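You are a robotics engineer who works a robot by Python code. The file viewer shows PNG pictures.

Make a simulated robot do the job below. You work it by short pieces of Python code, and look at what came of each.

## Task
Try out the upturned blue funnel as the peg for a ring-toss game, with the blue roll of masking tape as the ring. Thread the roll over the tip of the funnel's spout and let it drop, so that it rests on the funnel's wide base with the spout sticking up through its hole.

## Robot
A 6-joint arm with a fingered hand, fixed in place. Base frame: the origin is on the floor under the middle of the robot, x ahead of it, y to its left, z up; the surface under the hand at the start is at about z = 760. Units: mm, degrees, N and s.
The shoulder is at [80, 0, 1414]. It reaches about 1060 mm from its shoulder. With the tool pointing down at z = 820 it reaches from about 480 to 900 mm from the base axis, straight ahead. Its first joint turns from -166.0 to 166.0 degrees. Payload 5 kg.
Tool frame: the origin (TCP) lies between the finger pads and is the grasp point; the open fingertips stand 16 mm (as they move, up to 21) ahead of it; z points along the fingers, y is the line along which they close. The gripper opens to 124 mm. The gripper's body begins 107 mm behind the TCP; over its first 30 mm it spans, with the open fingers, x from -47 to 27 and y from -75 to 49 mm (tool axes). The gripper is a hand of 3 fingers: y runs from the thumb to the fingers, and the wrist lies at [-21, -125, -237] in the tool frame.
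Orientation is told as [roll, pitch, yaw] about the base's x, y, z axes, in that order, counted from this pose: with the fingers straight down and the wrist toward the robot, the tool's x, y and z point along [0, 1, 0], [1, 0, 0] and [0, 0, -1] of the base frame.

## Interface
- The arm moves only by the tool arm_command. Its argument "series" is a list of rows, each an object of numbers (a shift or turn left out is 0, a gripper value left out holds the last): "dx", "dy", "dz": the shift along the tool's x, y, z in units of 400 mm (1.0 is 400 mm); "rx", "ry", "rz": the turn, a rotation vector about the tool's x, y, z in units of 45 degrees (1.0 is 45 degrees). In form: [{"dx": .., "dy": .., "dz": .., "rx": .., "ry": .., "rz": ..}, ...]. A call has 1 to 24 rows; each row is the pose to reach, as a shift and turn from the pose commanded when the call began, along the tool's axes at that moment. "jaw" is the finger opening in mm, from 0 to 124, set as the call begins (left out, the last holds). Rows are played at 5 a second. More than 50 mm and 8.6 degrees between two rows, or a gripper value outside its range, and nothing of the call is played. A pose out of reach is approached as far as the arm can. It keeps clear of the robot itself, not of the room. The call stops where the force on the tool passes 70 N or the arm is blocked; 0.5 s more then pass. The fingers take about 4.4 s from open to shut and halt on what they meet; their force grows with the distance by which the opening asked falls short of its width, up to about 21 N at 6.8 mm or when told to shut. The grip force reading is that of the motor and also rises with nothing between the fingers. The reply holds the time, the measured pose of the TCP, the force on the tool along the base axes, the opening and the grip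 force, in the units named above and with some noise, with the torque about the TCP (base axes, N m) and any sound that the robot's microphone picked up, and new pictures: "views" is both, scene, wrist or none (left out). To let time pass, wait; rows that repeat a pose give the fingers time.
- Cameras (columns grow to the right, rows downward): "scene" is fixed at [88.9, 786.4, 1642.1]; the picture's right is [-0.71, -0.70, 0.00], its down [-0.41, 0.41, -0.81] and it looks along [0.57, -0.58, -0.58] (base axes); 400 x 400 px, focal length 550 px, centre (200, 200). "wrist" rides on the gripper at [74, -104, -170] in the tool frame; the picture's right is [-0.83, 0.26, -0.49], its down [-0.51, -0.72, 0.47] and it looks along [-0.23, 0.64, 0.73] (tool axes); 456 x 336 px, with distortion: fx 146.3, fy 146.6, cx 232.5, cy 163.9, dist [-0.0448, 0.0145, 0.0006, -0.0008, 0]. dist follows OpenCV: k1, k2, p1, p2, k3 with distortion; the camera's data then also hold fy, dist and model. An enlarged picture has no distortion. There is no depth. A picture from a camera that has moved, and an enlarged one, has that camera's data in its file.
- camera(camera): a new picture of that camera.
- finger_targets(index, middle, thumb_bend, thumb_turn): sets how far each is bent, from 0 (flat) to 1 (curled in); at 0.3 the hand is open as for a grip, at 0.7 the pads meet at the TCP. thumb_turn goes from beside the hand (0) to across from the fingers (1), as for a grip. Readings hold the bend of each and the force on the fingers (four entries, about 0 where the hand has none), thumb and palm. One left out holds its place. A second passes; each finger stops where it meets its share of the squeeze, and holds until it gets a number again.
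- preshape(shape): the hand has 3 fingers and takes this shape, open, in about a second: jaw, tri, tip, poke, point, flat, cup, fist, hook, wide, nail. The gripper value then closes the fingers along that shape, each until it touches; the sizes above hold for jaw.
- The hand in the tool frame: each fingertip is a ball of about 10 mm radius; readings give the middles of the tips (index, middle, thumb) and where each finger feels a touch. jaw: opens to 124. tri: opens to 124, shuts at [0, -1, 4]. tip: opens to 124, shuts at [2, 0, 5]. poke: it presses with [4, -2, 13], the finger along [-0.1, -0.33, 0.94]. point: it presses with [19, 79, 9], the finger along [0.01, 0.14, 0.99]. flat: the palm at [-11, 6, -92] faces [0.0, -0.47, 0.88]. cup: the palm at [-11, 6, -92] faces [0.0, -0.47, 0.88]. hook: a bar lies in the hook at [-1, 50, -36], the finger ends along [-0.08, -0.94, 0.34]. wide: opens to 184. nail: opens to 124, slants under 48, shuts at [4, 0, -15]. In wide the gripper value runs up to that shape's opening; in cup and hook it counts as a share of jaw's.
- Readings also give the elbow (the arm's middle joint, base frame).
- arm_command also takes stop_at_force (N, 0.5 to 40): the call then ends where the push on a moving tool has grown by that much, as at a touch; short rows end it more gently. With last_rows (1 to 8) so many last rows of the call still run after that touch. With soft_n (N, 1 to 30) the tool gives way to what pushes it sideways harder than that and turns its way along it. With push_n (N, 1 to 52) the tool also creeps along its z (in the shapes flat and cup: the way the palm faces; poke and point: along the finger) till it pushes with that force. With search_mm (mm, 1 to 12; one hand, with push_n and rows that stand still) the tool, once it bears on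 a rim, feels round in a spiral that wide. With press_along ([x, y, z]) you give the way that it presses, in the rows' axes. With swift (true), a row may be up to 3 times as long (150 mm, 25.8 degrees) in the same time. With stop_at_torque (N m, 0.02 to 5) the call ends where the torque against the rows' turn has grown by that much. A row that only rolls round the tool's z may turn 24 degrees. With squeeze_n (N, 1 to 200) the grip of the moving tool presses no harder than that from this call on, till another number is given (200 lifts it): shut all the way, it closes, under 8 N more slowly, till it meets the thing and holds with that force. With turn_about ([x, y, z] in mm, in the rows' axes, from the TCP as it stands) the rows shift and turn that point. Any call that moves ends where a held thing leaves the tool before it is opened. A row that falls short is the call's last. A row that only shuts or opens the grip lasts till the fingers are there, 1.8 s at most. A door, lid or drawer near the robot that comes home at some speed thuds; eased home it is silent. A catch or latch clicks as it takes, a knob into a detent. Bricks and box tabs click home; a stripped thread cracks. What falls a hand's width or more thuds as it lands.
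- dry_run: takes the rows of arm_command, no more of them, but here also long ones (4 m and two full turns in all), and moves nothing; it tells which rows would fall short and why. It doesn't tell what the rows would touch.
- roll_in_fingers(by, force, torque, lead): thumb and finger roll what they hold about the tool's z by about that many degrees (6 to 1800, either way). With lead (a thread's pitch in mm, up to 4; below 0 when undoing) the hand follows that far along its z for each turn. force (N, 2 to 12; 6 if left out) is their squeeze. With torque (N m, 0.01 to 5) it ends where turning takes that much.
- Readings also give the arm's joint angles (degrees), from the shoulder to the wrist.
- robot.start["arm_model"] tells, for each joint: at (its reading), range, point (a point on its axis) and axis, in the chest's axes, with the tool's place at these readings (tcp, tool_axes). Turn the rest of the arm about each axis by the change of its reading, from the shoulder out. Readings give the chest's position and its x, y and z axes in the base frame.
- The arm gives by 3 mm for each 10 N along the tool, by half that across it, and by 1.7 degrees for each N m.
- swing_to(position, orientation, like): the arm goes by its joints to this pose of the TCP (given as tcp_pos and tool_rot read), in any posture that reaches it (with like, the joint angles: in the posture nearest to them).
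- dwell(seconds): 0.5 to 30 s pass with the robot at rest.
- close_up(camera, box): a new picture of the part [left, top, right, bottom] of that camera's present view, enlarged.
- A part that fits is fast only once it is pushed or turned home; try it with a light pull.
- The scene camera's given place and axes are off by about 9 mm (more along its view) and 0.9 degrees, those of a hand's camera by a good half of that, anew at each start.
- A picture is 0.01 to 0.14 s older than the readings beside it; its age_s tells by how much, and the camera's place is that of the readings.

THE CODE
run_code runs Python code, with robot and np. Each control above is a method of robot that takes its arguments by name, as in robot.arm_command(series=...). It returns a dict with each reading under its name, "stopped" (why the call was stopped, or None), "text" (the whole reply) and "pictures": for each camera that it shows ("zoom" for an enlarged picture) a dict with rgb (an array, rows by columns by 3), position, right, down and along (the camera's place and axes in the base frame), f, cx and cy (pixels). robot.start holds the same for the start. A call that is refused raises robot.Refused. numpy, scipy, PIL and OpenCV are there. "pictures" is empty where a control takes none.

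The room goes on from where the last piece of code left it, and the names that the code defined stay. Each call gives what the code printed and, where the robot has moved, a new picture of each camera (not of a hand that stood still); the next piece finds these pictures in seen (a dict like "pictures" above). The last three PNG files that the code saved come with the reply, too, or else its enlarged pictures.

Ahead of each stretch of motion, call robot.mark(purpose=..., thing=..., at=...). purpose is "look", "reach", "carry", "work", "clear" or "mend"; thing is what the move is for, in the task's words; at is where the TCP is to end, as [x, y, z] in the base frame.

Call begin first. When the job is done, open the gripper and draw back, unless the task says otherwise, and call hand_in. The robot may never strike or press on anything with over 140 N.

Request:
begin()

```text
The code runs in /workdir/runs/start0.
t: 0.0
tcp_pos: [727.4, 157.1, 1172.9]
tool_rot: [0.0, 0.0, 0.0]
force: [-0.6, 0.2, -0.7]
ft_torque: [0.0, 0.03, 0.02]
grip_width: 123.5
finger_force: 0.0
shape: jaw
bend: [0.3, 0.3, 0.3, 0.97]
finger forces: [0.0, 0.1, 0.0, 0.0, 0.1, 0.0]
fingertips: [[9.1, 71.3, 5.0], [-16.8, 72.5, 4.6], [0.6, -72.0, 1.6]]
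joint angles: [-14.6, 41.1, 0.0, 105.1, -9.3, -109.9, 8.6]
elbow: [374.9, 75.4, 1127.5]
chest position: [-0.7, 0.3, 1414.5]
chest axes: [[1.0, 0.0, 0.0], [0.0, 1.0, 0.0], [0.0, 0.0, 1.0]]
at 0 s; pictures: scene, wrist
```

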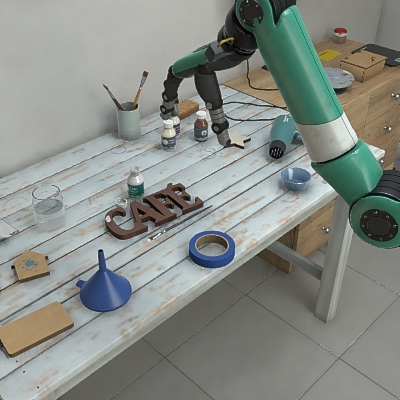

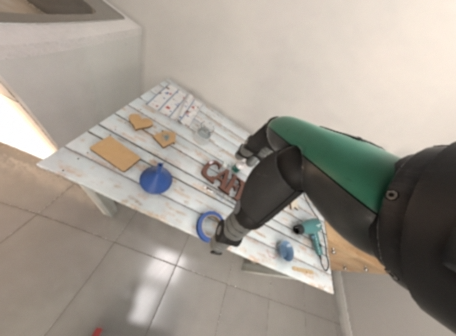

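```python
import json
print({k:(v if k!='pictures' else list(v.keys())) for k,v in robot.start.items()})
for k,v in robot.start['pictures'].items():
    print(k,{a:b for a,b in v.items() if a!='rgb'})
z1=robot.close_up(camera='scene',box=[177,215,247,285])
z2=robot.close_up(camera='scene',box=[65,240,145,320])
z3=robot.close_up(camera='wrist',box=[125,145,245,255])
for z in (z1,z2,z3):
    print({a:b for a,b in z['pictures']['zoom'].items() if a!='rgb'}, z['pictures']['zoom']['rgb'].shape)
```

```text
{'stopped': None, 'text': 't: 0.0\ntcp_pos: [727.4, 157.1, 1172.9]\ntool_rot: [0.0, 0.0, 0.0]\nforce: [-0.6, 0.2, -0.7]\nft_torque: [0.0, 0.03, 0.02]\ngrip_width: 123.5\nfinger_force: 0.0\nshape: jaw\nbend: [0.3, 0.3, 0.3, 0.97]\nfinger forces: [0.0, 0.1, 0.0, 0.0, 0.1, 0.0]\nfingertips: [[9.1, 71.3, 5.0], [-16.8, 72.5, 4.6], [0.6, -72.0, 1.6]]\njoint angles: [-14.6, 41.1, 0.0, 105.1, -9.3, -109.9, 8.6]\nelbow: [374.9, 75.4, 1127.5]\nchest position: [-0.7, 0.3, 1414.5]\nchest axes: [[1.0, 0.0, 0.0], [0.0, 1.0, 0.0], [0.0, 0.0, 1.0]]', 't': 0.0, 'tcp_pos': [727.4, 157.1, 1172.9], 'tool_rot': [0.0, 0.0, 0.0], 'force': [-0.6, 0.2, -0.7], 'ft_torque': [0.0, 0.03, 0.02], 'grip_width': 123.5, 'finger_force': 0.0, 'shape': 'jaw', 'bend': [0.3, 0.3, 0.3, 0.97], 'finger forces': [0.0, 0.1, 0.0, 0.0, 0.1, 0.0], 'fingertips': [[9.1, 71.3, 5.0], [-16.8, 72.5, 4.6], [0.6, -72.0, 1.6]], 'joint angles': [-14.6, 41.1, 0.0, 105.1, -9.3, -109.9, 8.6], 'elbow': [374.9, 75.4, 1127.5], 'chest position': [-0.7, 0.3, 1414.5], 'chest axes': [[1.0, 0.0, 0.0], [0.0, 1.0, 0.0], [0.0, 0.0, 1.0]], 'pictures': ['scene', 'wrist'], 'arm_model': {'at': [-14.57, 41.08, 0.0, 105.11, -9.27, -109.85, 8.55], 'range': [[-164.0, 164.0], [-66.0, 124.0], [0.0, 0.0], [2.0, 147.0], [-164.0, 164.0], [-115.0, 55.0], [-172.0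, 172.0]], 'point': [[80.0, 0.0, 106.9], [80.0, 0.0, 0.2], [159.1, 20.6, -93.7], [372.8, 76.1, -286.6], [468.1, 100.9, -210.8], [602.8, 135.9, -2.8], [644.9, 135.9, -58.7]], 'axis': [[0.0, 0.0, -1.0], [0.2516, -0.9678, 0.0], [0.0, 0.0, 0.0], [0.2516, -0.9678, 0.0], [0.5385, 0.14, 0.8309], [0.1188, -0.9889, 0.0896], [0.6018, 0.0, -0.7986]], 'slides': [False, False, False, False, False, False, False], 'tcp': [727.6, 157.2, -240.3], 'tool_axes': [[0.0, 1.0, -0.0001], [1.0, 0.0, 0.0], [0.0, -0.0001, -1.0]]}}
scene {'position': array([  88.9,  786.4, 1642.1]), 'right': array([-0.7134, -0.7008,  0.    ]), 'down': array([-0.4063,  0.4136, -0.8147]), 'along': array([ 0.5709, -0.5812, -0.5798]), 'f': 549.5, 'cx': 200.0, 'cy': 200.0, 'age_s': 0.051}
wrist {'position': array([ 625.3,  232. , 1342.6]), 'right': array([ 0.2627, -0.8306,  0.4912]), 'down': array([-0.7209, -0.5073, -0.4722]), 'along': array([ 0.6413, -0.23  , -0.732 ]), 'f': 146.3, 'cx': 232.5, 'cy': 163.9, 'fy': 146.6, 'dist': array([-0.0448,  0.0145,  0.0006, -0.0008,  0.    ]), 'model': 'radial', 'age_s': 0.026}
{'position': array([  88.9,  786.4, 1642.1]), 'right': array([-0.7134, -0.7008,  0.    ]), 'down': array([-0.4063,  0.4136, -0.8147]), 'along': array([ 0.5709, -0.5812, -0.5798]), 'f': 3140.0, 'cx': 131.4, 'cy': -85.7, 'age_s': 0.051} (400, 400, 3)
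{'position': array([  88.9,  786.4, 1642.1]), 'right': array([-0.7134, -0.7008,  0.    ]), 'down': array([-0.4063,  0.4136, -0.8147]), 'along': array([ 0.5709, -0.5812, -0.5798]), 'f': 2747.5, 'cx': 675.0, 'cy': -200.0, 'age_s': 0.051} (400, 400, 3)
{'position': array([ 625.3,  232. , 1342.6]), 'right': array([ 0.2627, -0.8306,  0.4912]), 'down': array([-0.7209, -0.5073, -0.4722]), 'along': array([ 0.6413, -0.23  , -0.732 ]), 'f': 433.4, 'cx': 372.6, 'cy': 57.1, 'age_s': 0.026} (334, 456, 3)
at 0 s; pictures: 002_zoom.png, 003_zoom.png, 004_zoom.png
```

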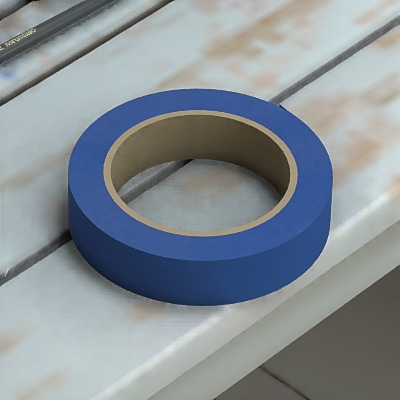

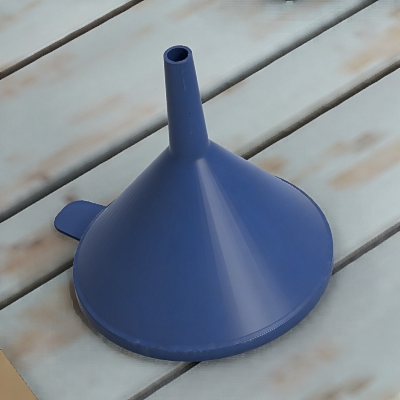

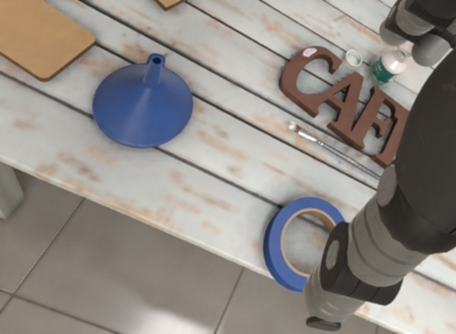

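```python
import cv2
from PIL import Image
from scipy.optimize import least_squares
from scipy.spatial.transform import Rotation as Rot
def ray(p,u,v):
    d=np.array(p['along'])+np.array(p['right'])*(u-p['cx'])/p['f']+np.array(p['down'])*(v-p['cy'])/p.get('fy',p['f'])
    return np.array(p['position']),d/np.linalg.norm(d)
def onz(p,u,v,z):
    o,d=ray(p,u,v); return o+d*(z-o[2])/d[2]
def proj(p,X):
    X=np.atleast_2d(X)-np.array(p['position'])
    a=X@np.array(p['along']); x=X@np.array(p['right'])/a; y=X@np.array(p['down'])/a
    if 'dist' in p:
        k1,k2,p1,p2,k3=p['dist']; r2=x*x+y*y; s=1+k1*r2+k2*r2**2+k3*r2**3
        x,y=x*s+2*p1*x*y+p2*(r2+2*x*x), y*s+p1*(r2+2*y*y)+2*p2*x*y
    return np.c_[p['cx']+p['f']*x,p['cy']+p.get('fy',p['f'])*y]
def tri(*obs):
    A=np.zeros((3,3));b=np.zeros(3);rs=[]
    for p,u,v in obs:
        o,d=ray(p,u,v);M=np.eye(3)-np.outer(d,d);A+=M;b+=M@o;rs.append((o,M))
    X=np.linalg.solve(A,b);return X,[np.linalg.norm(M@(X-o)) for o,M in rs]
P1,P2,P3=[z['pictures']['zoom'] for z in (z1,z2,z3)]
print('tip',tri((P2,178,54),(P3,157,60)))
print('funnel base',onz(P2,203,262,768),onz(P3,143,104,768))
print('roll',onz(P1,200,173,784),onz(P3,311,244,784))
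print(tri((P1,200,173),(P3,313,243)))
for n,pts in dict(outer=[(68,175),(333,175),(200,88),(200,259)],inner=[(111,172),(290,172),(200,116),(200,231)]).items():
    X=[onz(P1,u,v,784) for u,v in pts];print(n,np.linalg.norm(X[0]-X[1]),np.linalg.norm(X[2]-X[3]),np.mean(X,0))
X=[onz(P2,u,v,768) for u,v in [(73,270),(333,250)]];print(np.linalg.norm(X[0]-X[1]))
z4=robot.close_up(camera='wrist',box=[130,155,182,200]);P4=z4['pictures']['zoom']
z5=robot.close_up(camera='wrist',box=[185,203,245,251]);P5=z5['pictures']['zoom']
z6=robot.close_up(camera='scene',box=[140,10,290,160]);P6=z6['pictures']['zoom']
```

```text
tip (array([852.05945312, 311.64713151, 893.55835079]), [np.float64(5.1214587430705345), np.float64(5.121458743070262)])
funnel base [851.22714296 309.27534166 768.        ] [858.88043506 317.43417794 768.        ]
roll [781.08664422  40.36701233 784.        ] [788.12752572  48.26408972 784.        ]
(array([787.35203064,  41.44238144, 780.92906793]), [np.float64(5.325480552143123), np.float64(5.325480552143093)])
outer 111.85801228788 111.75217932447094 [781.10913873  40.18991551 784.        ]
inner 75.64786799160588 75.10656374543294 [781.42153314  39.86017488 784.        ]
114.43824405300245
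at 0 s; pictures: 005_zoom.png, 006_zoom.png, 007_zoom.png
```

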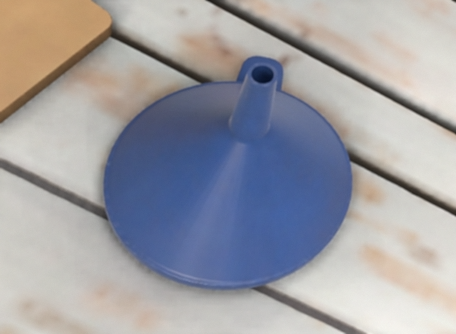

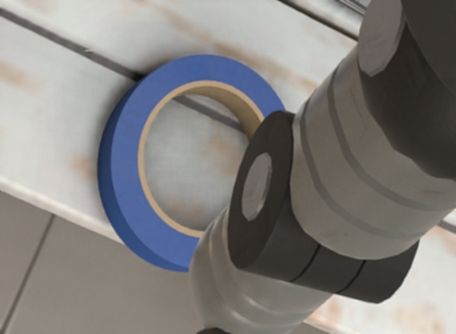

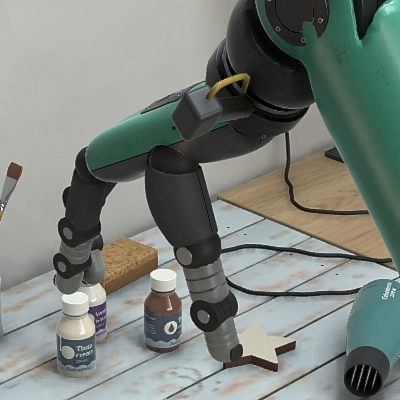

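```python
R0=np.array([[0,1,0],[1,0,0],[0,0,-1.]]).T
def Rof(rpy): return Rot.from_euler('xyz',rpy,degrees=True).as_matrix()@R0
cmd={'p':np.array([727.5,157.1,1173.0]),'R':Rof([0,0,0])}
def rows_for(poses):
    out=[]
    for p,R in poses:
        d=cmd['R'].T@(np.array(p,float)-cmd['p'])/400
        rv=Rot.from_matrix(cmd['R'].T@R).as_rotvec(degrees=True)/45
        out.append(dict(dx=float(d[0]),dy=float(d[1]),dz=float(d[2]),rx=float(rv[0]),ry=float(rv[1]),rz=float(rv[2])))
    return out
for p,rpy in [([785,44,780],[0,0,0]),([785,44,780],[0,-2,0]),([855,313,925],[0,0,12]),([855,313,860],[0,0,12]),([855,313,840],[0,0,12]),([855,313,840],[0,-2,12]),([860,318,840],[0,-2,12]),([855,313,825],[0,-2,12])]:
    r=robot.dry_run(series=rows_for([(p,Rof(rpy))]));print(p,rpy,r['text'])
z7=robot.close_up(camera='scene',box=[135,180,245,290]);P7=z7['pictures']['zoom']
S=robot.start['pictures']['scene']
for uv in [(148,240),(180,222),(212,206)]: print(onz(S,*uv,764))
# funnel profile along its axis in scene picture
for z in (760,768,830,835,840,885,890,895): print(z,proj(P2,[851.2,309.3,z]))
```

```text
[785, 44, 780] [0, 0, 0] every row is in reach
fingertips at the last pose, as now bent (base frame): [[856.0, 53.0, 776.0], [857.0, 28.0, 775.0], [713.0, 44.0, 778.0]]
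[785, 44, 780] [0, -2, 0] every row is in reach
fingertips at the last pose, as now bent (base frame): [[856.0, 53.0, 779.0], [857.0, 28.0, 778.0], [713.0, 44.0, 776.0]]
[855, 313, 925] [0, 0, 12] every row is in reach
fingertips at the last pose, as now bent (base frame): [[923.0, 337.0, 921.0], [929.0, 312.0, 920.0], [785.0, 298.0, 923.0]]
[855, 313, 860] [0, 0, 12] every row is in reach
fingertips at the last pose, as now bent (base frame): [[923.0, 337.0, 856.0], [929.0, 312.0, 855.0], [785.0, 298.0, 858.0]]
[855, 313, 840] [0, 0, 12] every row is in reach
fingertips at the last pose, as now bent (base frame): [[923.0, 337.0, 836.0], [929.0, 312.0, 835.0], [785.0, 298.0, 838.0]]
[855, 313, 840] [0, -2, 12] every row is in reach
fingertips at the last pose, as now bent (base frame): [[923.0, 337.0, 839.0], [929.0, 313.0, 838.0], [785.0, 298.0, 836.0]]
[860, 318, 840] [0, -2, 12] every row is in reach
fingertips at the last pose, as now bent (base frame): [[928.0, 342.0, 839.0], [934.0, 318.0, 838.0], [790.0, 303.0, 836.0]]
[855, 313, 825] [0, -2, 12] every row is in reach
fingertips at the last pose, as now bent (base frame): [[923.0, 337.0, 824.0], [929.0, 313.0, 823.0], [785.0, 298.0, 821.0]]
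[925.40947949 120.34208181 764.        ]
[921.37708405  13.37578915 764.        ]
[910.60046087 -96.61075167 764.        ]
760 [[204.77062214 274.9944112 ]]
768 [[202.98178555 262.1148813 ]]
830 [[188.64281576 158.87504886]]
835 [[187.44839292 150.27526689]]
840 [[186.24808898 141.6331413 ]]
885 [[175.17337455  61.89577671]]
890 [[173.9117918   52.81244692]]
895 [[172.64382437  43.68314771]]
at 0 s; pictures: scene, wrist, 016_zoom.png
```

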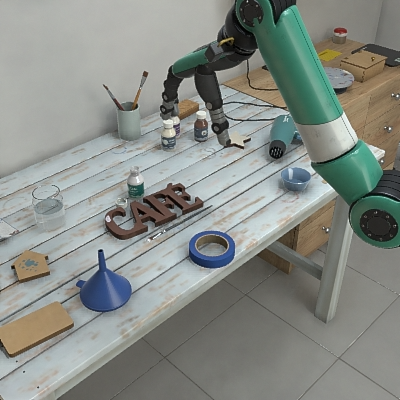

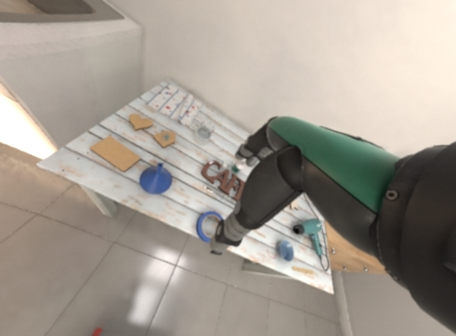

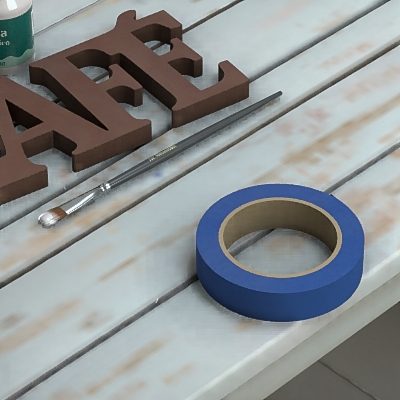

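```python
from scipy.spatial.transform import Slerp
def ease(n):
    t=np.arange(1,n+1)/n; return 0.5-0.5*np.cos(np.pi*t)
def play(poses,**kw):
    r=robot.arm_command(series=rows_for(poses),**kw)
    if r['stopped'] is None:
        cmd['p']=np.array(poses[-1][0],float);cmd['R']=poses[-1][1]
    else:
        cmd['p']=np.array(r['tcp_pos'],float);cmd['R']=Rof(r['tool_rot'])
    print(r['text']);return r
def line(p,rpy,n):
    sl=Slerp([0,1],Rot.from_matrix([cmd['R'],Rof(rpy)]))
    return [(cmd['p']+(np.array(p,float)-cmd['p'])*s,sl(min(1,s)).as_matrix()) for s in ease(n)]
robot.mark(purpose='reach',thing='blue roll of masking tape',at=[785,44,845])
r=robot.preshape(shape='wide');print(r['fingertips'],r['grip_width'])
rA=play(line([785,44,845],[0,-1,0],13),jaw=145,views='both')
WA=rA['pictures']['wrist']
c=proj(WA,[785,44,775])[0];print(c,proj(WA,[855,313,820]))
```

```text
[[8.7, 99.1, -17.4], [-15.2, 100.6, -16.3], [-0.4, -101.7, -18.5]] 182.6
t: 4.0
tcp_pos: [784.8, 44.2, 845.0]
tool_rot: [0.0, -1.0, 0.1]
force: [-0.2, 0.4, 0.3]
ft_torque: [0.02, 0.03, 0.01]
grip_width: 145.8
finger_force: 0.0
shape: wide
bend: [0.26, 0.26, 0.03, 0.99]
finger forces: [0.1, 0.1, 0.1, 0.0, 0.0, 0.0]
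fingertips: [[8.1, 82.1, -2.9], [-16.0, 82.6, -0.9], [0.2, -82.4, -4.4]]
joint angles: [-2.2, 24.5, 0.0, 76.0, -1.4, -62.6, 2.4]
elbow: [288.1, 5.0, 1053.4]
joints allow a turn about the tool's z of: [90.0, -80.0]
chest position: [-0.7, 0.3, 1414.5]
chest axes: [[1.0, 0.0, 0.0], [0.0, 1.0, 0.0], [0.0, 0.0, 1.0]]
[215.5060266  208.09422258] [[88.2406403  75.61453938]]
at 4 s; pictures: scene, wrist
```

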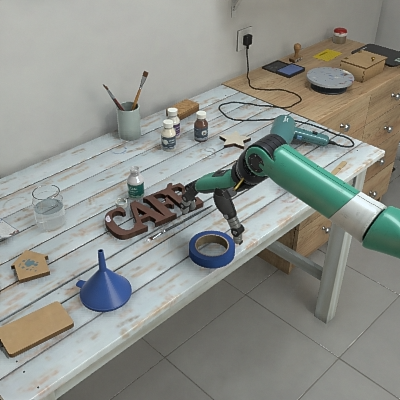

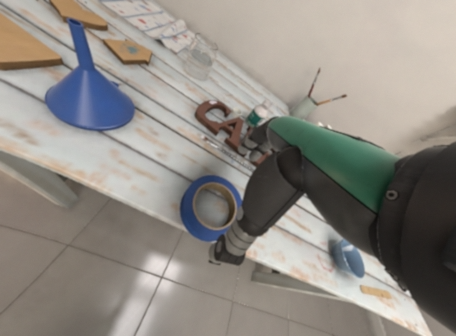

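```python
A1=robot.close_up(camera='wrist',box=[160,168,265,248])['pictures']['zoom']
A2=robot.close_up(camera='wrist',box=[20,8,170,138])['pictures']['zoom']
A3=robot.close_up(camera='scene',box=[170,170,270,270])['pictures']['zoom']
for z in (A1,A2,A3,WA): print({a:b for a,b in z.items() if a!='rgb'},z['rgb'].shape)
```

```text
{'position': array([ 680. ,  118. , 1013.5]), 'right': array([ 0.2558, -0.8298,  0.496 ]), 'down': array([-0.7128, -0.5085, -0.483 ]), 'along': array([ 0.653 , -0.2301, -0.7216]), 'f': 599.2, 'cx': 311.6, 'cy': -16.7, 'age_s': 0.024} (334, 456, 3)
{'position': array([ 680. ,  118. , 1013.5]), 'right': array([ 0.2558, -0.8298,  0.496 ]), 'down': array([-0.7128, -0.5085, -0.483 ]), 'along': array([ 0.653 , -0.2301, -0.7216]), 'f': 361.3, 'cx': 574.6, 'cy': 398.3, 'age_s': 0.024} (334, 456, 3)
{'position': array([  88.9,  786.4, 1642.1]), 'right': array([-0.7134, -0.7008,  0.    ]), 'down': array([-0.4063,  0.4136, -0.8147]), 'along': array([ 0.5709, -0.5812, -0.5798]), 'f': 2198.0, 'cx': 120.0, 'cy': 120.0, 'age_s': 0.048} (400, 400, 3)
{'position': array([ 680. ,  118. , 1013.5]), 'right': array([ 0.2558, -0.8298,  0.496 ]), 'down': array([-0.7128, -0.5085, -0.483 ]), 'along': array([ 0.653 , -0.2301, -0.7216]), 'f': 146.3, 'cx': 232.5, 'cy': 163.9, 'fy': 146.6, 'dist': array([-0.0448,  0.0145,  0.0006, -0.0008,  0.    ]), 'model': 'radial', 'age_s': 0.024} (336, 456, 3)
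at 4 s; pictures: 021_zoom.png, 022_zoom.png, 023_zoom.png
```

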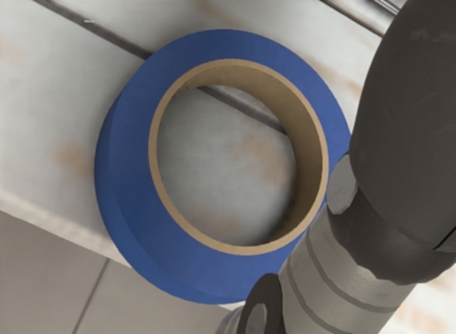

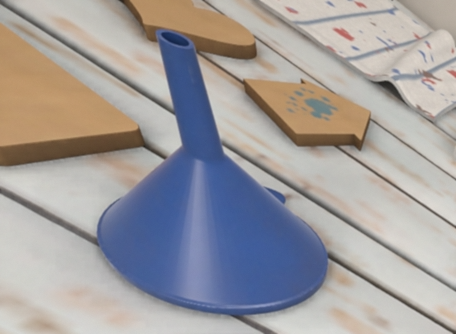

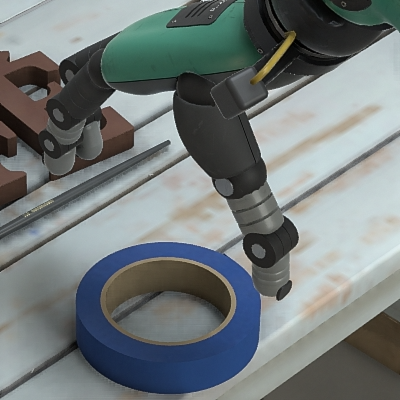

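```python
from scipy.ndimage import map_coordinates, gaussian_filter
def blueness(p):
    a=p['rgb'].astype(float); return gaussian_filter((a[...,2]-a[...,0]),0.6)
def radial_edges(p,c,rmin,rmax,angs,sign):
    B=blueness(p);out=[]
    for a in np.radians(angs):
        rr=np.arange(rmin,rmax,0.25);u=c[0]+rr*np.cos(a);v=c[1]+rr*np.sin(a)
        b=map_coordinates(B,[v,u],order=1,mode='nearest');g=np.gradient(gaussian_filter(b,3))*sign
        i=np.argmax(g);out.append((u[i],v[i]))
    return np.array(out)
E={}
E['P1']=radial_edges(P1,(200,173),45,110,np.arange(0,360,10),1)
E['P5']=radial_edges(P5,(205,160),50,92,np.arange(105,305,8),1)
E['A1']=radial_edges(A1,(238,157),70,112,np.r_[np.arange(50,360,10),0,10],1)
O={}
O['P1']=radial_edges(P1,(200,173),80,145,np.arange(190,355,10),-1)
O['A1']=radial_edges(A1,(238,157),105,140,np.arange(235,330,8),-1)
ims=[]
for n in E:
    im=globals()[n]['rgb'].copy()
    for u,v in np.r_[E[n],O.get(n,np.zeros((0,2)))]: cv2.circle(im,(int(round(u)),int(round(v))),1,(255,0,0),-1)
    ims.append(cv2.copyMakeBorder(im,0,400-im.shape[0],0,0,cv2.BORDER_CONSTANT))
Image.fromarray(np.hstack(ims)).save('edges.png')
def adj(p,e):
    q=dict(p);M=np.c_[p['right'],p['down'],p['along']]
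    M2=M@Rot.from_rotvec(e[3:],degrees=True).as_matrix()
    q['position']=np.array(p['position'])+M@e[:3];q['right'],q['down'],q['along']=M2.T;return q
def tips(r): return np.array(r['tcp_pos'])+np.array(r['fingertips'])@Rof(r['tool_rot']).T
print(proj(A3,tips(rA)),proj(P6,tips(robot.start)))
def res(x):
    es,ew=x[:6],x[6:12];cx,cy,zt,ri,ro=x[12:17];T=x[17:20];out=[]
    out+=list(es/np.array([5,5,9,.55,.55,.55]))+list(ew/np.array([3,3,5,.33,.33,.33]))
    for D,rad in((E,ri),(O,ro)):
        for n in D:
            q=adj(globals()[n],es if n=='P1' else ew)
            for u,v in D[n]:
                X=onz(q,u,v,zt);out.append((np.hypot(X[0]-cx,X[1]-cy)-rad)/(1.5 if n=='P5' else 0.8))
    for p,e,uv,s in((P2,es,(178,54),1.5),(P4,ew,(262.5,74),2.5),(A2,ew,(175,39),1.5)):
        out+=list((proj(adj(p,e),T)[0]-uv)/s)
    out+=list((proj(adj(A3,es),tips(rA))-np.array([[60,160],[89,146],[271,280]])).ravel()/4)
    out+=list((proj(adj(P6,es),tips(robot.start))[[0,2]]-np.array([[69,280],[223,346]])).ravel()/4)
    return np.array(out)
x0=np.r_[np.zeros(12),785,44,784,41,56,855,313,890]
sol=least_squares(res,x0,loss='soft_l1');np.set_printoptions(precision=2,suppress=True)
print(sol.x,sol.cost,np.sqrt(np.diag(np.linalg.inv(sol.jac.T@sol.jac))));print(res(sol.x)[-16:])
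es,ew=sol.x[:6],sol.x[6:12]
# roll's bottom edge
for p,e,uv,rad in((P1,es,(200,306),sol.x[16]),(P1,es,(200,159),38),(A1,ew,(297,165),38),(A1,ew,(94,172),sol.x[16])):
    for z in (756,758,760,762,764):
        X=onz(adj(p,e),*uv,z);print(z,round(np.hypot(*(X[:2]-sol.x[12:14]))-rad,1),end=' | ')
    print()
```

```text
[[ 52.89866164 163.34288047]
 [ 80.58120356 148.83168533]
 [265.95017272 280.68454567]] [[ 58.99011967 283.41040951]
 [ 84.46809754 270.69780249]
 [215.53518015 344.2339732 ]]
[ -1.81  -1.26  -3.61  -0.12  -0.15  -0.51   2.59   2.35  -1.93  -0.59
  -0.02   0.   783.91  43.43 782.98  41.28  56.04 855.55 310.63 882.88] 3.9101858979076454 [4.2  3.6  6.31 0.17 0.2  0.27 2.13 1.68 4.52 0.11 0.15 0.24 3.25 3.19
 3.69 0.28 0.41 3.51 2.82 3.31]
[-0.15  0.03  0.    0.48  0.11 -0.14  0.32 -0.01 -0.   -0.07  0.48 -0.25
 -0.36  0.47  0.06 -0.49]
756 -1.6 | 758 0.5 | 760 2.7 | 762 4.9 | 764 7.0 | 
756 2.1 | 758 -0.2 | 760 -2.6 | 762 -5.0 | 764 -7.4 | 
756 2.3 | 758 1.2 | 760 0.0 | 762 -1.1 | 764 -2.3 | 
756 -0.6 | 758 -0.1 | 760 0.3 | 762 0.8 | 764 1.2 |
at 4 s; pictures: edges.png
```

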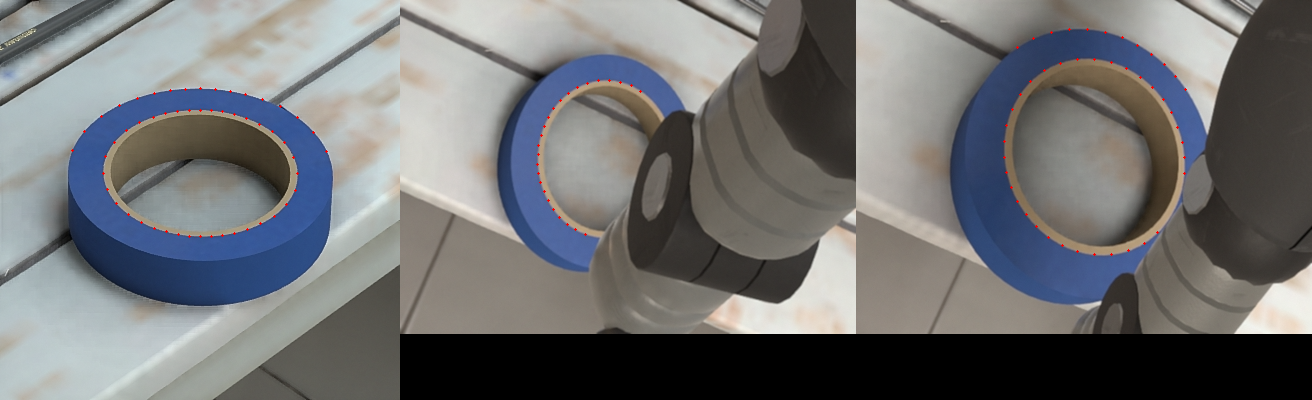

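```python
robot.mark(purpose='reach',thing='blue roll of masking tape',at=[784,45,781])
rB=play(line([784,45,781],[0,-1.2,0],6),jaw=138,views='both')
B1=robot.close_up(camera='wrist',box=[170,110,330,280])['pictures']['zoom']
B2=robot.close_up(camera='scene',box=[170,205,255,290])['pictures']['zoom']
print(tips(rB),proj(adj(B2,es),tips(rB)),proj(adj(B1,ew),tips(rB)))
```

```text
t: 5.5
tcp_pos: [783.9, 44.5, 781.0]
tool_rot: [0.0, -0.9, 0.1]
force: [-0.3, 1.3, 0.8]
ft_torque: [0.01, 0.01, 0.0]
grip_width: 138.4
finger_force: 0.1
shape: wide
bend: [0.28, 0.27, 0.15, 0.98]
finger forces: [0.1, 0.0, 0.0, 0.1, 0.0, 0.1]
fingertips: [[8.8, 77.6, 0.0], [-16.0, 78.7, 0.7], [0.0, -80.3, -1.7]]
joint angles: [-2.3, 24.6, 0.0, 65.9, -1.7, -52.6, 2.8]
elbow: [290.4, 9.5, 1051.7]
joints allow a turn about the tool's z of: [80.0, -60.0]
chest position: [-0.6, 0.3, 1414.5]
chest axes: [[1.0, 0.0, 0.0], [0.0, 1.0, 0.0], [0.0, 0.0, 1.0]]
[[861.47  53.44 782.22]
 [862.63  28.64 781.54]
 [703.58  44.36 781.44]] [[ 79.03 130.34]
 [110.87 109.85]
 [312.9  265.77]] [[208.96  81.91]
 [230.4   95.36]
 [160.03 279.56]]
at 6 s; pictures: scene, wrist, 025_zoom.png, 026_zoom.png
```

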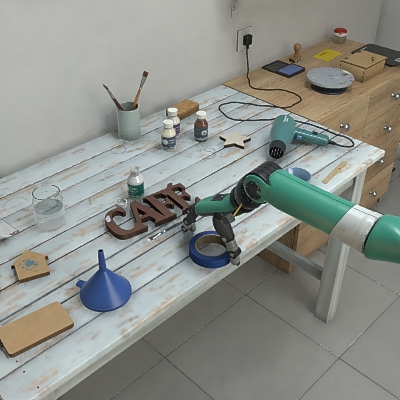

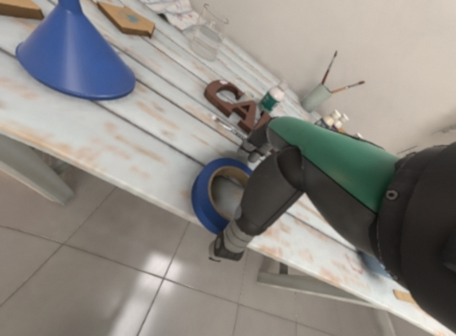

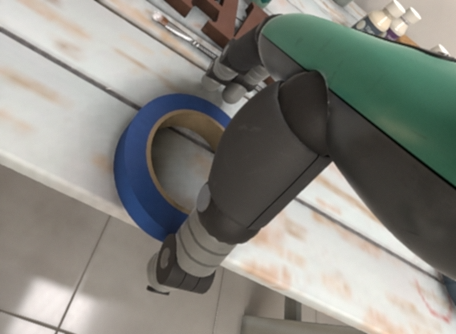

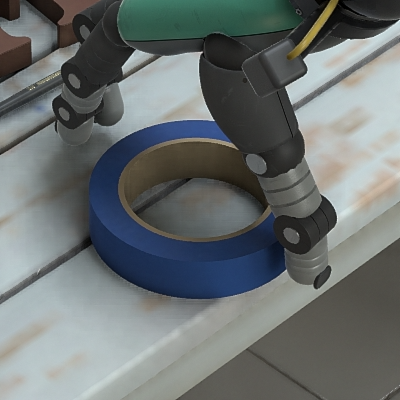

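```python
B3=robot.close_up(camera='wrist',box=[180,145,270,240])['pictures']['zoom']
def ring(c,r,z,angs): a=np.radians(angs);return np.c_[c[0]+r*np.cos(a),c[1]+r*np.sin(a),np.full(len(a),z)]
def model_edges(p,e,c,r,z,angs,sign,w=3):
    q=adj(p,e);B=blueness(p);out=[]
    for a in angs:
        uv=np.vstack([proj(q,ring(c,rr,z,[a])) for rr in np.arange(r-w,r+w,0.1)])
        b=map_coordinates(B,[uv[:,1],uv[:,0]],order=1,mode='nearest');g=np.gradient(gaussian_filter(b,3))*sign
        if b.max()>35 and b.min()<5: out.append(uv[np.argmax(g)])
    return np.array(out)
E['B3']=model_edges(B3,ew,sol.x[12:14],sol.x[15],sol.x[14],np.arange(0,190,8),1)
im=B3['rgb'].copy()
for u,v in E['B3']: cv2.circle(im,(int(round(u)),int(round(v))),1,(255,0,0),-1)
for u,v in proj(adj(B3,ew),np.r_[ring(sol.x[12:14],56,783,np.arange(0,360,10)),ring(sol.x[12:14],56,758,np.arange(70,230,10)),tips(rB)]): cv2.circle(im,(int(round(u)),int(round(v))),1,(0,255,0),-1)
Image.fromarray(im).resize((im.shape[1]*2,im.shape[0]*2)).save('b3.png')
def res2(x):
    return np.r_[res(x),(proj(adj(B2,x[:6]),tips(rB))-np.array([[76,128],[107,108],[308,264]])).ravel()/5,(proj(adj(B1,x[6:12]),tips(rB))[:2]-np.array([[211,81],[232,95]])).ravel()/2.5]
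sol=least_squares(res2,sol.x,loss='soft_l1');es,ew=sol.x[:6],sol.x[6:12]
print(sol.x,sol.cost,np.sqrt(np.diag(np.linalg.inv(sol.jac.T@sol.jac))))
```

```text
[ -1.73  -1.78  -3.09  -0.18  -0.12  -0.63   1.34   2.71  -3.97  -0.63
   0.    -0.07 781.58  44.58 784.32  41.12  55.89 853.01 311.33 883.62] 5.622064433268447 [4.13 3.56 5.37 0.16 0.19 0.26 1.41 1.14 3.88 0.1  0.14 0.22 2.67 2.24
 2.94 0.21 0.31 2.98 2.14 2.8 ]
at 6 s; pictures: b3.png
```

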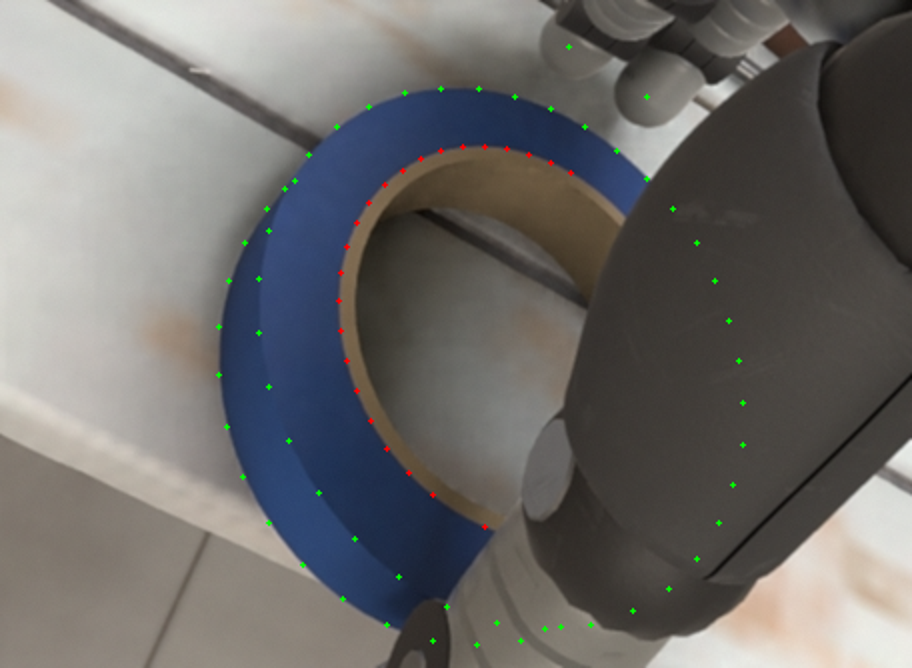

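```python
robot.mark(purpose='reach',thing='blue roll of masking tape',at=[783.5,45.5,780.5])
rC=play(line([783.5,45.5,780.5],[0,-1.2,0],4),jaw=95,squeeze_n=14,views='both')
C1=robot.close_up(camera='wrist',box=[170,130,300,270])['pictures']['zoom']
C2=robot.close_up(camera='scene',box=[170,205,255,290])['pictures']['zoom']
print(tips(rC))
```

```text
t: 7.5
tcp_pos: [783.8, 45.1, 780.1]
tool_rot: [0.0, -1.3, 0.2]
force: [-0.6, 0.6, 1.1]
ft_torque: [-0.03, -0.08, 0.02]
grip_width: 105.1
finger_force: 14.2
shape: wide
bend: [0.37, 0.38, 0.35, 0.98]
finger forces: [9.1, 3.7, 0.0, 0.0, 13.5, 0.0]
fingertips: [[8.5, 60.9, 4.8], [-16.1, 59.0, 4.4], [-0.4, -64.7, 4.1]]
touch: [[5.8, 53.9, 3.5], [-14.6, 50.8, 5.8], [-0.9, -56.7, -4.0]]
joint angles: [-2.4, 24.1, 0.0, 66.5, -1.8, -52.4, 2.9]
elbow: [284.4, 8.5, 1052.1]
joints allow a turn about the tool's z of: [80.0, -60.0]
chest position: [-0.7, 0.3, 1414.5]
chest axes: [[1.0, 0.0, 0.0], [0.0, 1.0, 0.0], [0.0, 0.0, 1.0]]
[[844.76  53.81 776.68]
 [842.94  29.21 777.04]
 [719.21  44.47 774.53]]
at 8 s; pictures: scene, wrist, 030_zoom.png, 031_zoom.png
```

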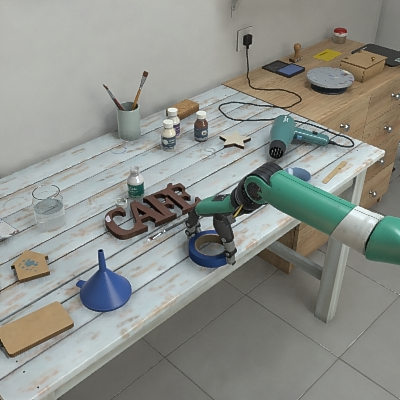

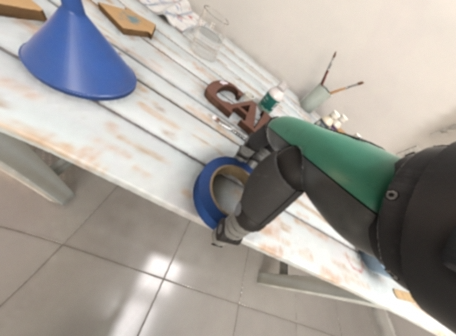

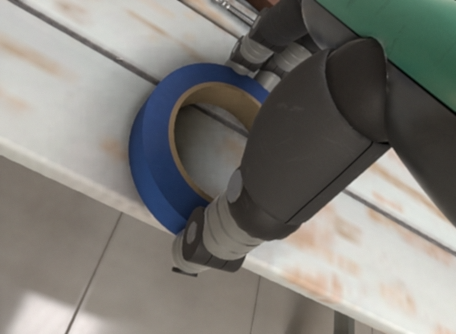

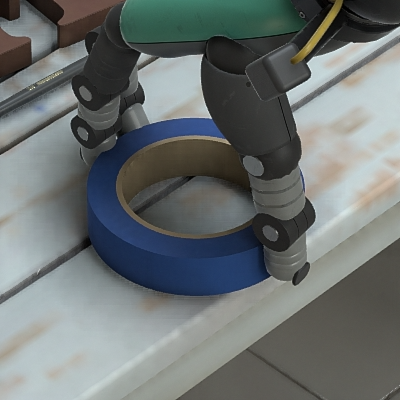

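```python
def bez(ctrl,rpy,n):
    from math import comb
    P=np.array([cmd['p']]+[np.array(c,float) for c in ctrl]);k=len(P)-1
    t=np.linspace(0,1,400);C=sum(comb(k,i)*((1-t)**(k-i)*t**i)[:,None]*P[i] for i in range(k+1))
    L=np.r_[0,np.cumsum(np.linalg.norm(np.diff(C,axis=0),axis=1))];L/=L[-1]
    sl=Slerp([0,1],Rot.from_matrix([cmd['R'],Rof(rpy)]))
    return [(np.array([np.interp(s,L,C[:,j]) for j in range(3)]),sl(min(1,s)).as_matrix()) for s in ease(n)]
robot.mark(purpose='carry',thing='blue roll of masking tape',at=[786,55,835])
rD=play(bez([[783.5,45.5,810],[786,55,835]],[0,-1.2,1],5),views='both')
D1=robot.close_up(camera='wrist',box=[170,130,300,270])['pictures']['zoom']
D2=robot.close_up(camera='scene',box=[165,185,250,270])['pictures']['zoom']
```

```text
t: 8.8
tcp_pos: [786.2, 54.4, 835.6]
tool_rot: [0.0, -1.6, 1.1]
force: [-0.1, 0.0, -0.6]
ft_torque: [-0.01, -0.02, 0.01]
grip_width: 105.1
finger_force: 13.9
shape: wide
bend: [0.37, 0.38, 0.35, 0.98]
finger forces: [9.3, 3.8, 0.1, 0.1, 13.3, 0.0]
fingertips: [[8.5, 60.9, 4.8], [-16.1, 59.0, 4.4], [-0.4, -64.7, 4.1]]
touch: [[5.6, 53.7, 1.7], [-15.4, 51.3, 5.3], [-1.2, -56.3, -4.6]]
joint angles: [-3.1, 24.4, 0.0, 74.5, -1.5, -60.5, 2.3]
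elbow: [287.0, 10.7, 1052.0]
joints allow a turn about the tool's z of: [90.0, -80.0]
chest position: [-0.7, 0.3, 1414.5]
chest axes: [[1.0, 0.0, 0.0], [0.0, 1.0, 0.0], [0.0, 0.0, 1.0]]
at 9 s; pictures: scene, wrist, 034_zoom.png, 035_zoom.png
```

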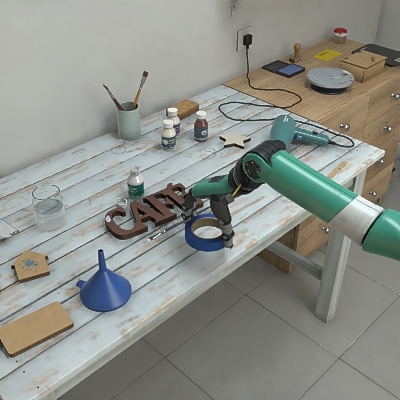

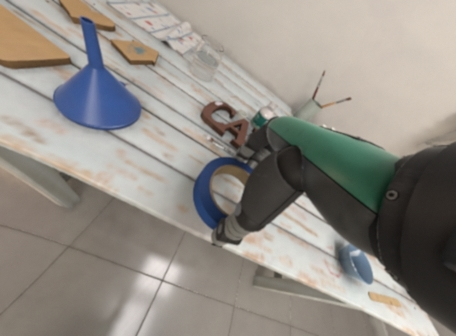

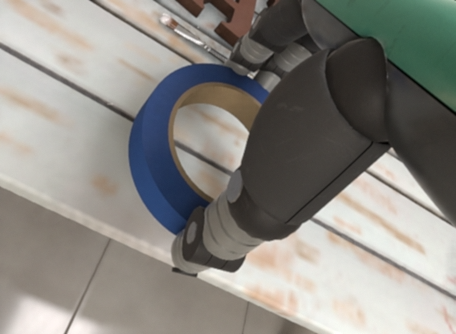

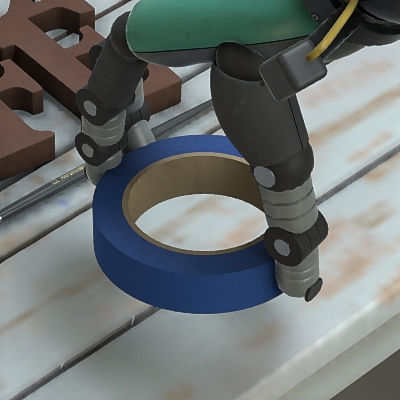

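```python
def fit_roll(views,c0,zt0):
    obs=[(adj(p,e),model_edges(p,e,c0,sol.x[15],zt0,angs,1,w=4)) for p,e,angs in views]
    def f(y):
        c=y[:3];n=np.array([y[3],y[4],1]);n/=np.linalg.norm(n);out=[]
        for q,pts in obs:
            for u,v in pts:
                o,d=ray(q,u,v);X=o+d*((c-o)@n)/(d@n);out.append(np.linalg.norm(X-c)-sol.x[15])
        return out
    s=least_squares(f,[*c0,zt0,0,0],loss='soft_l1',f_scale=.3);print('n',[len(o[1]) for o in obs],'rms',np.std(s.fun));return s.x
y=fit_roll([(D1,ew,np.arange(0,170,8)),(D2,es,np.r_[np.arange(-70,170,8)])],[784,54],839.5)
off=Rof(rD['tool_rot']).T@(y[:3]-rD['tcp_pos']);print(y,np.degrees(y[3:]),off)
assert np.linalg.norm(off[:2])<6
T=sol.x[17:20].copy()
goal=np.r_[(T-Rof([0,-1.2,12])@off)[:2],930];print(goal)
path=bez([[796,90,945],[838,250,950],goal],[0,-1.2,12],14)
print(np.array([p for p,_ in path]))
dr=robot.dry_run(series=rows_for(path))['text'];print(dr);assert 'every row is in reach' in dr
robot.mark(purpose='carry',thing='blue roll of masking tape',at=[float(g) for g in goal])
rE=play(path,views='both')
E1=robot.close_up(camera='wrist',box=[165,135,295,275])['pictures']['zoom']
E2=robot.close_up(camera='scene',box=[35,180,175,320])['pictures']['zoom']
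```

```text
n [18, 29] rms 0.09126484414633401
[787.3   52.95 838.42   0.01   0.01] [0.35 0.72] [-1.48  1.15 -2.79]
[851.64 312.55 930.  ]
[[786.35  56.22 838.64]
 [787.53  60.43 849.15]
 [789.93  69.13 865.09]
 [793.96  84.03 883.91]
 [799.78 105.81 902.37]
 [807.06 133.45 917.82]
 [815.21 164.75 929.01]
 [823.56 197.24 935.84]
 [831.5  228.63 938.85]
 [838.54 256.94 938.84]
 [844.26 280.54 936.79]
 [848.4  298.15 933.79]
 [850.85 308.93 931.1 ]
 [851.64 312.55 930.  ]]
every row is in reach
fingertips at the last pose, as now bent (base frame): [[910.0, 334.0, 926.0], [913.0, 309.0, 926.0], [788.0, 299.0, 925.0]]
t: 12.1
tcp_pos: [852.3, 313.4, 930.8]
tool_rot: [0.1, -1.2, 11.8]
force: [0.1, 0.5, -1.2]
ft_torque: [0.02, -0.02, 0.0]
grip_width: 103.5
finger_force: 14.3
shape: wide
bend: [0.37, 0.38, 0.36, 0.98]
finger forces: [9.2, 3.5, 0.1, 0.1, 12.9, 0.0]
fingertips: [[7.9, 60.2, 4.7], [-16.1, 59.0, 4.4], [-0.4, -64.7, 4.1]]
touch: [[6.6, 54.2, 2.7], [-15.1, 51.7, 4.6], [-1.1, -56.6, -3.1]]
joint angles: [-22.1, 47.2, 0.0, 49.6, -7.2, -59.2, 11.9]
elbow: [386.4, 126.6, 1161.2]
joints allow a turn about the tool's z of: [40.0, -40.0]
chest position: [-0.6, 0.3, 1414.5]
chest axes: [[1.0, 0.0, -0.0001], [0.0, 1.0, 0.0], [0.0001, 0.0, 1.0]]
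at 12 s; pictures: scene, wrist, 039_zoom.png, 040_zoom.png
```

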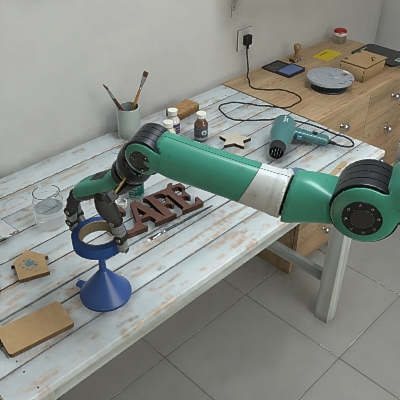

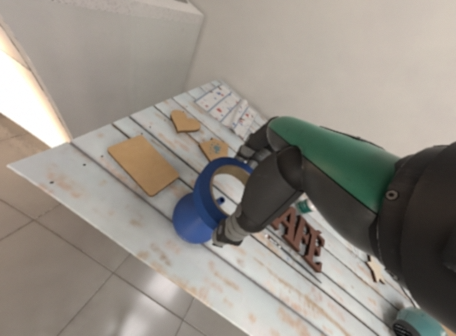

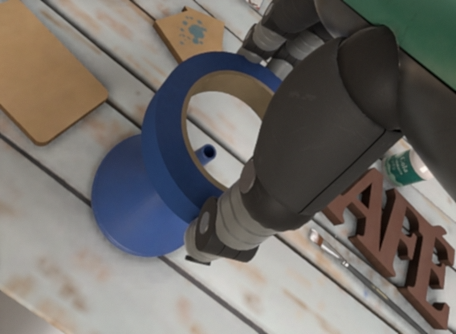

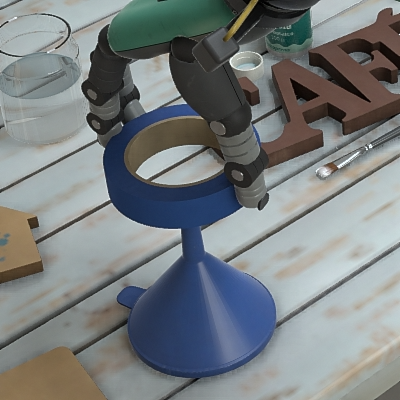

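```python
print('pred tip',proj(adj(E1,ew),T))
T2,rr=tri((adj(E1,ew),209.5,151),(adj(A2,ew),175,39),(adj(P2,es),178,54));print(T2,rr)
E3=robot.close_up(camera='scene',box=[62,200,137,275])['pictures']['zoom']
c=np.array(rE['tcp_pos'])+Rof(rE['tool_rot'])@off
y=fit_roll([(E1,ew,np.arange(12,180,8)),(E3,es,np.r_[np.arange(-60,180,8)])],c[:2],c[2]);print(c,y,np.degrees(y[3:]))
q=adj(P2,es)
for z in (759,766,828,832,884): print(z,proj(q,[T2[0],T2[1],z]))
for zz in (850,845,840):
    print(robot.dry_run(series=rows_for([([852,312.5,zz],Rof([0,-1.2,12]))]))['text'])
```

```text
pred tip [[206.1  152.92]]
[853.85 310.88 883.83] [np.float64(1.8349511704957635), np.float64(1.140769278081645), np.float64(0.7604961347276292)]
n [21, 29] rms 0.6382453815477888
[853.67 312.17 933.61] [854.24 310.29 931.41   0.01  -0.01] [ 0.34 -0.33]
759 [[204.65 264.24]]
766 [[203.2  253.02]]
828 [[189.98 150.33]]
832 [[189.1  143.49]]
884 [[177.32  52.06]]
every row is in reach
fingertips at the last pose, as now bent (base frame): [[909.0, 333.0, 846.0], [913.0, 309.0, 846.0], [789.0, 299.0, 845.0]]
every row is in reach
fingertips at the last pose, as now bent (base frame): [[909.0, 333.0, 841.0], [913.0, 309.0, 841.0], [789.0, 299.0, 840.0]]
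every row is in reach
fingertips at the last pose, as now bent (base frame): [[909.0, 333.0, 836.0], [913.0, 309.0, 836.0], [789.0, 299.0, 835.0]]
at 12 s; pictures: scene, wrist, 042_zoom.png
```

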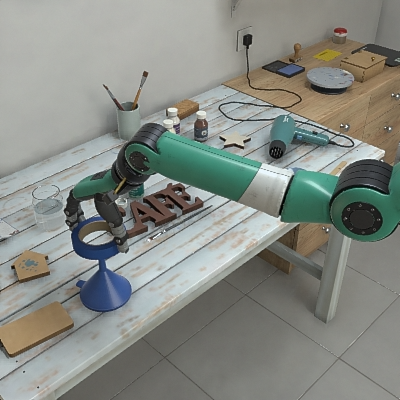

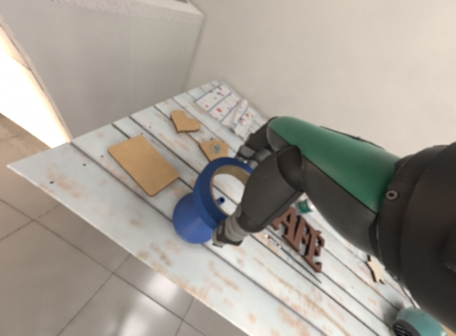

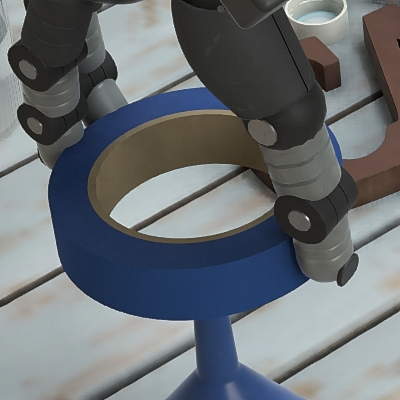

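```python
robot.mark(purpose='carry',thing='blue roll of masking tape',at=[852,312.5,845])
rF=play(line([852,312.5,845],[0,-1.2,12],7),views='both')
F1=robot.close_up(camera='wrist',box=[165,125,295,265])['pictures']['zoom']
F2=robot.close_up(camera='scene',box=[50,205,165,320])['pictures']['zoom']
```

```text
t: 13.7
tcp_pos: [853.2, 313.7, 846.4]
tool_rot: [0.2, -1.2, 11.8]
force: [0.2, 0.1, -1.1]
ft_torque: [0.01, 0.05, -0.03]
grip_width: 103.5
finger_force: 14.9
shape: wide
bend: [0.37, 0.38, 0.36, 0.98]
finger forces: [9.2, 3.6, 0.0, 0.0, 13.0, 0.0]
fingertips: [[7.9, 60.2, 4.7], [-16.1, 59.0, 4.4], [-0.4, -64.7, 4.1]]
touch: [[6.1, 53.6, 2.9], [-15.0, 51.5, 3.9], [-1.0, -55.6, -2.5]]
joint angles: [-22.2, 50.6, 0.0, 29.8, -9.1, -43.0, 14.9]
elbow: [399.1, 131.1, 1180.6]
joints allow a turn about the tool's z of: [20.0, -20.0]
chest position: [-0.5, 0.4, 1414.5]
chest axes: [[1.0, 0.0, -0.0001], [0.0, 1.0, -0.0001], [0.0001, 0.0001, 1.0]]
at 14 s; pictures: scene, wrist, 048_zoom.png, 049_zoom.png
```

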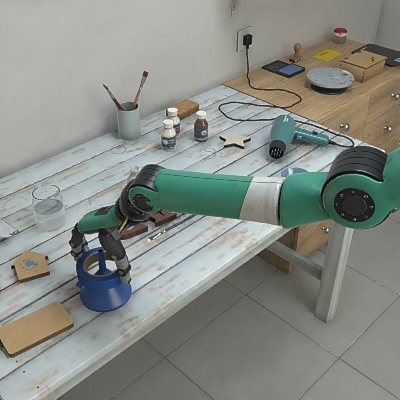

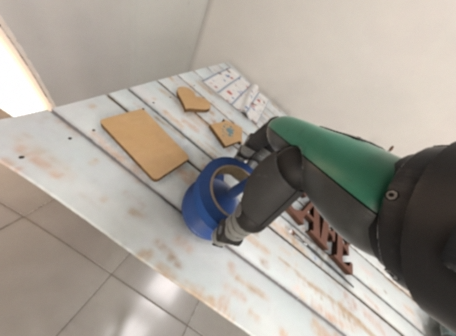

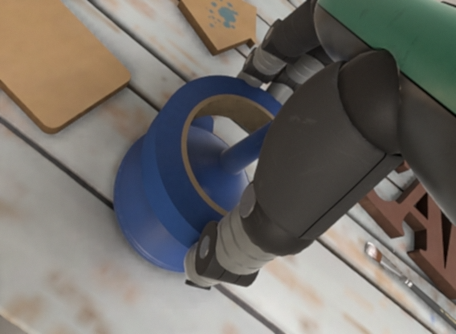

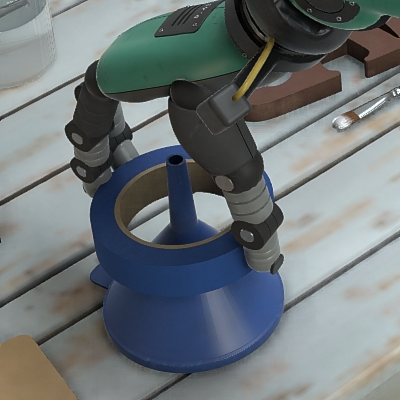

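```python
robot.mark(purpose='clear',thing='blue roll of masking tape',at=[852,312.5,845])
rG=play([(cmd['p'].copy(),cmd['R'])],jaw=142,views='both')
G1=robot.close_up(camera='wrist',box=[160,135,290,275])['pictures']['zoom']
G2=robot.close_up(camera='scene',box=[50,205,165,320])['pictures']['zoom']
```

```text
t: 15.3
tcp_pos: [852.8, 314.1, 846.0]
tool_rot: [0.2, -1.3, 11.9]
force: [-0.2, -0.5, 0.1]
mean force: [0.04, 0.06, -0.53]
ft_torque: [-0.03, 0.04, 0.02]
grip_width: 140.6
finger_force: 0.0
shape: wide
bend: [0.27, 0.26, 0.1, 0.98]
finger forces: [0.1, 0.1, 0.0, 0.1, 0.1, 0.0]
fingertips: [[8.6, 80.0, -0.8], [-15.9, 81.5, 0.0], [-0.5, -81.1, -2.6]]
joint angles: [-22.2, 50.6, 0.0, 29.8, -9.2, -42.9, 14.9]
elbow: [399.9, 131.9, 1182.4]
joints allow a turn about the tool's z of: [20.0, -20.0]
chest position: [-0.6, 0.3, 1414.5]
chest axes: [[1.0, 0.0, 0.0], [0.0, 1.0, 0.0], [0.0, 0.0, 1.0]]
at 15 s; pictures: scene, wrist, 052_zoom.png, 053_zoom.png
```

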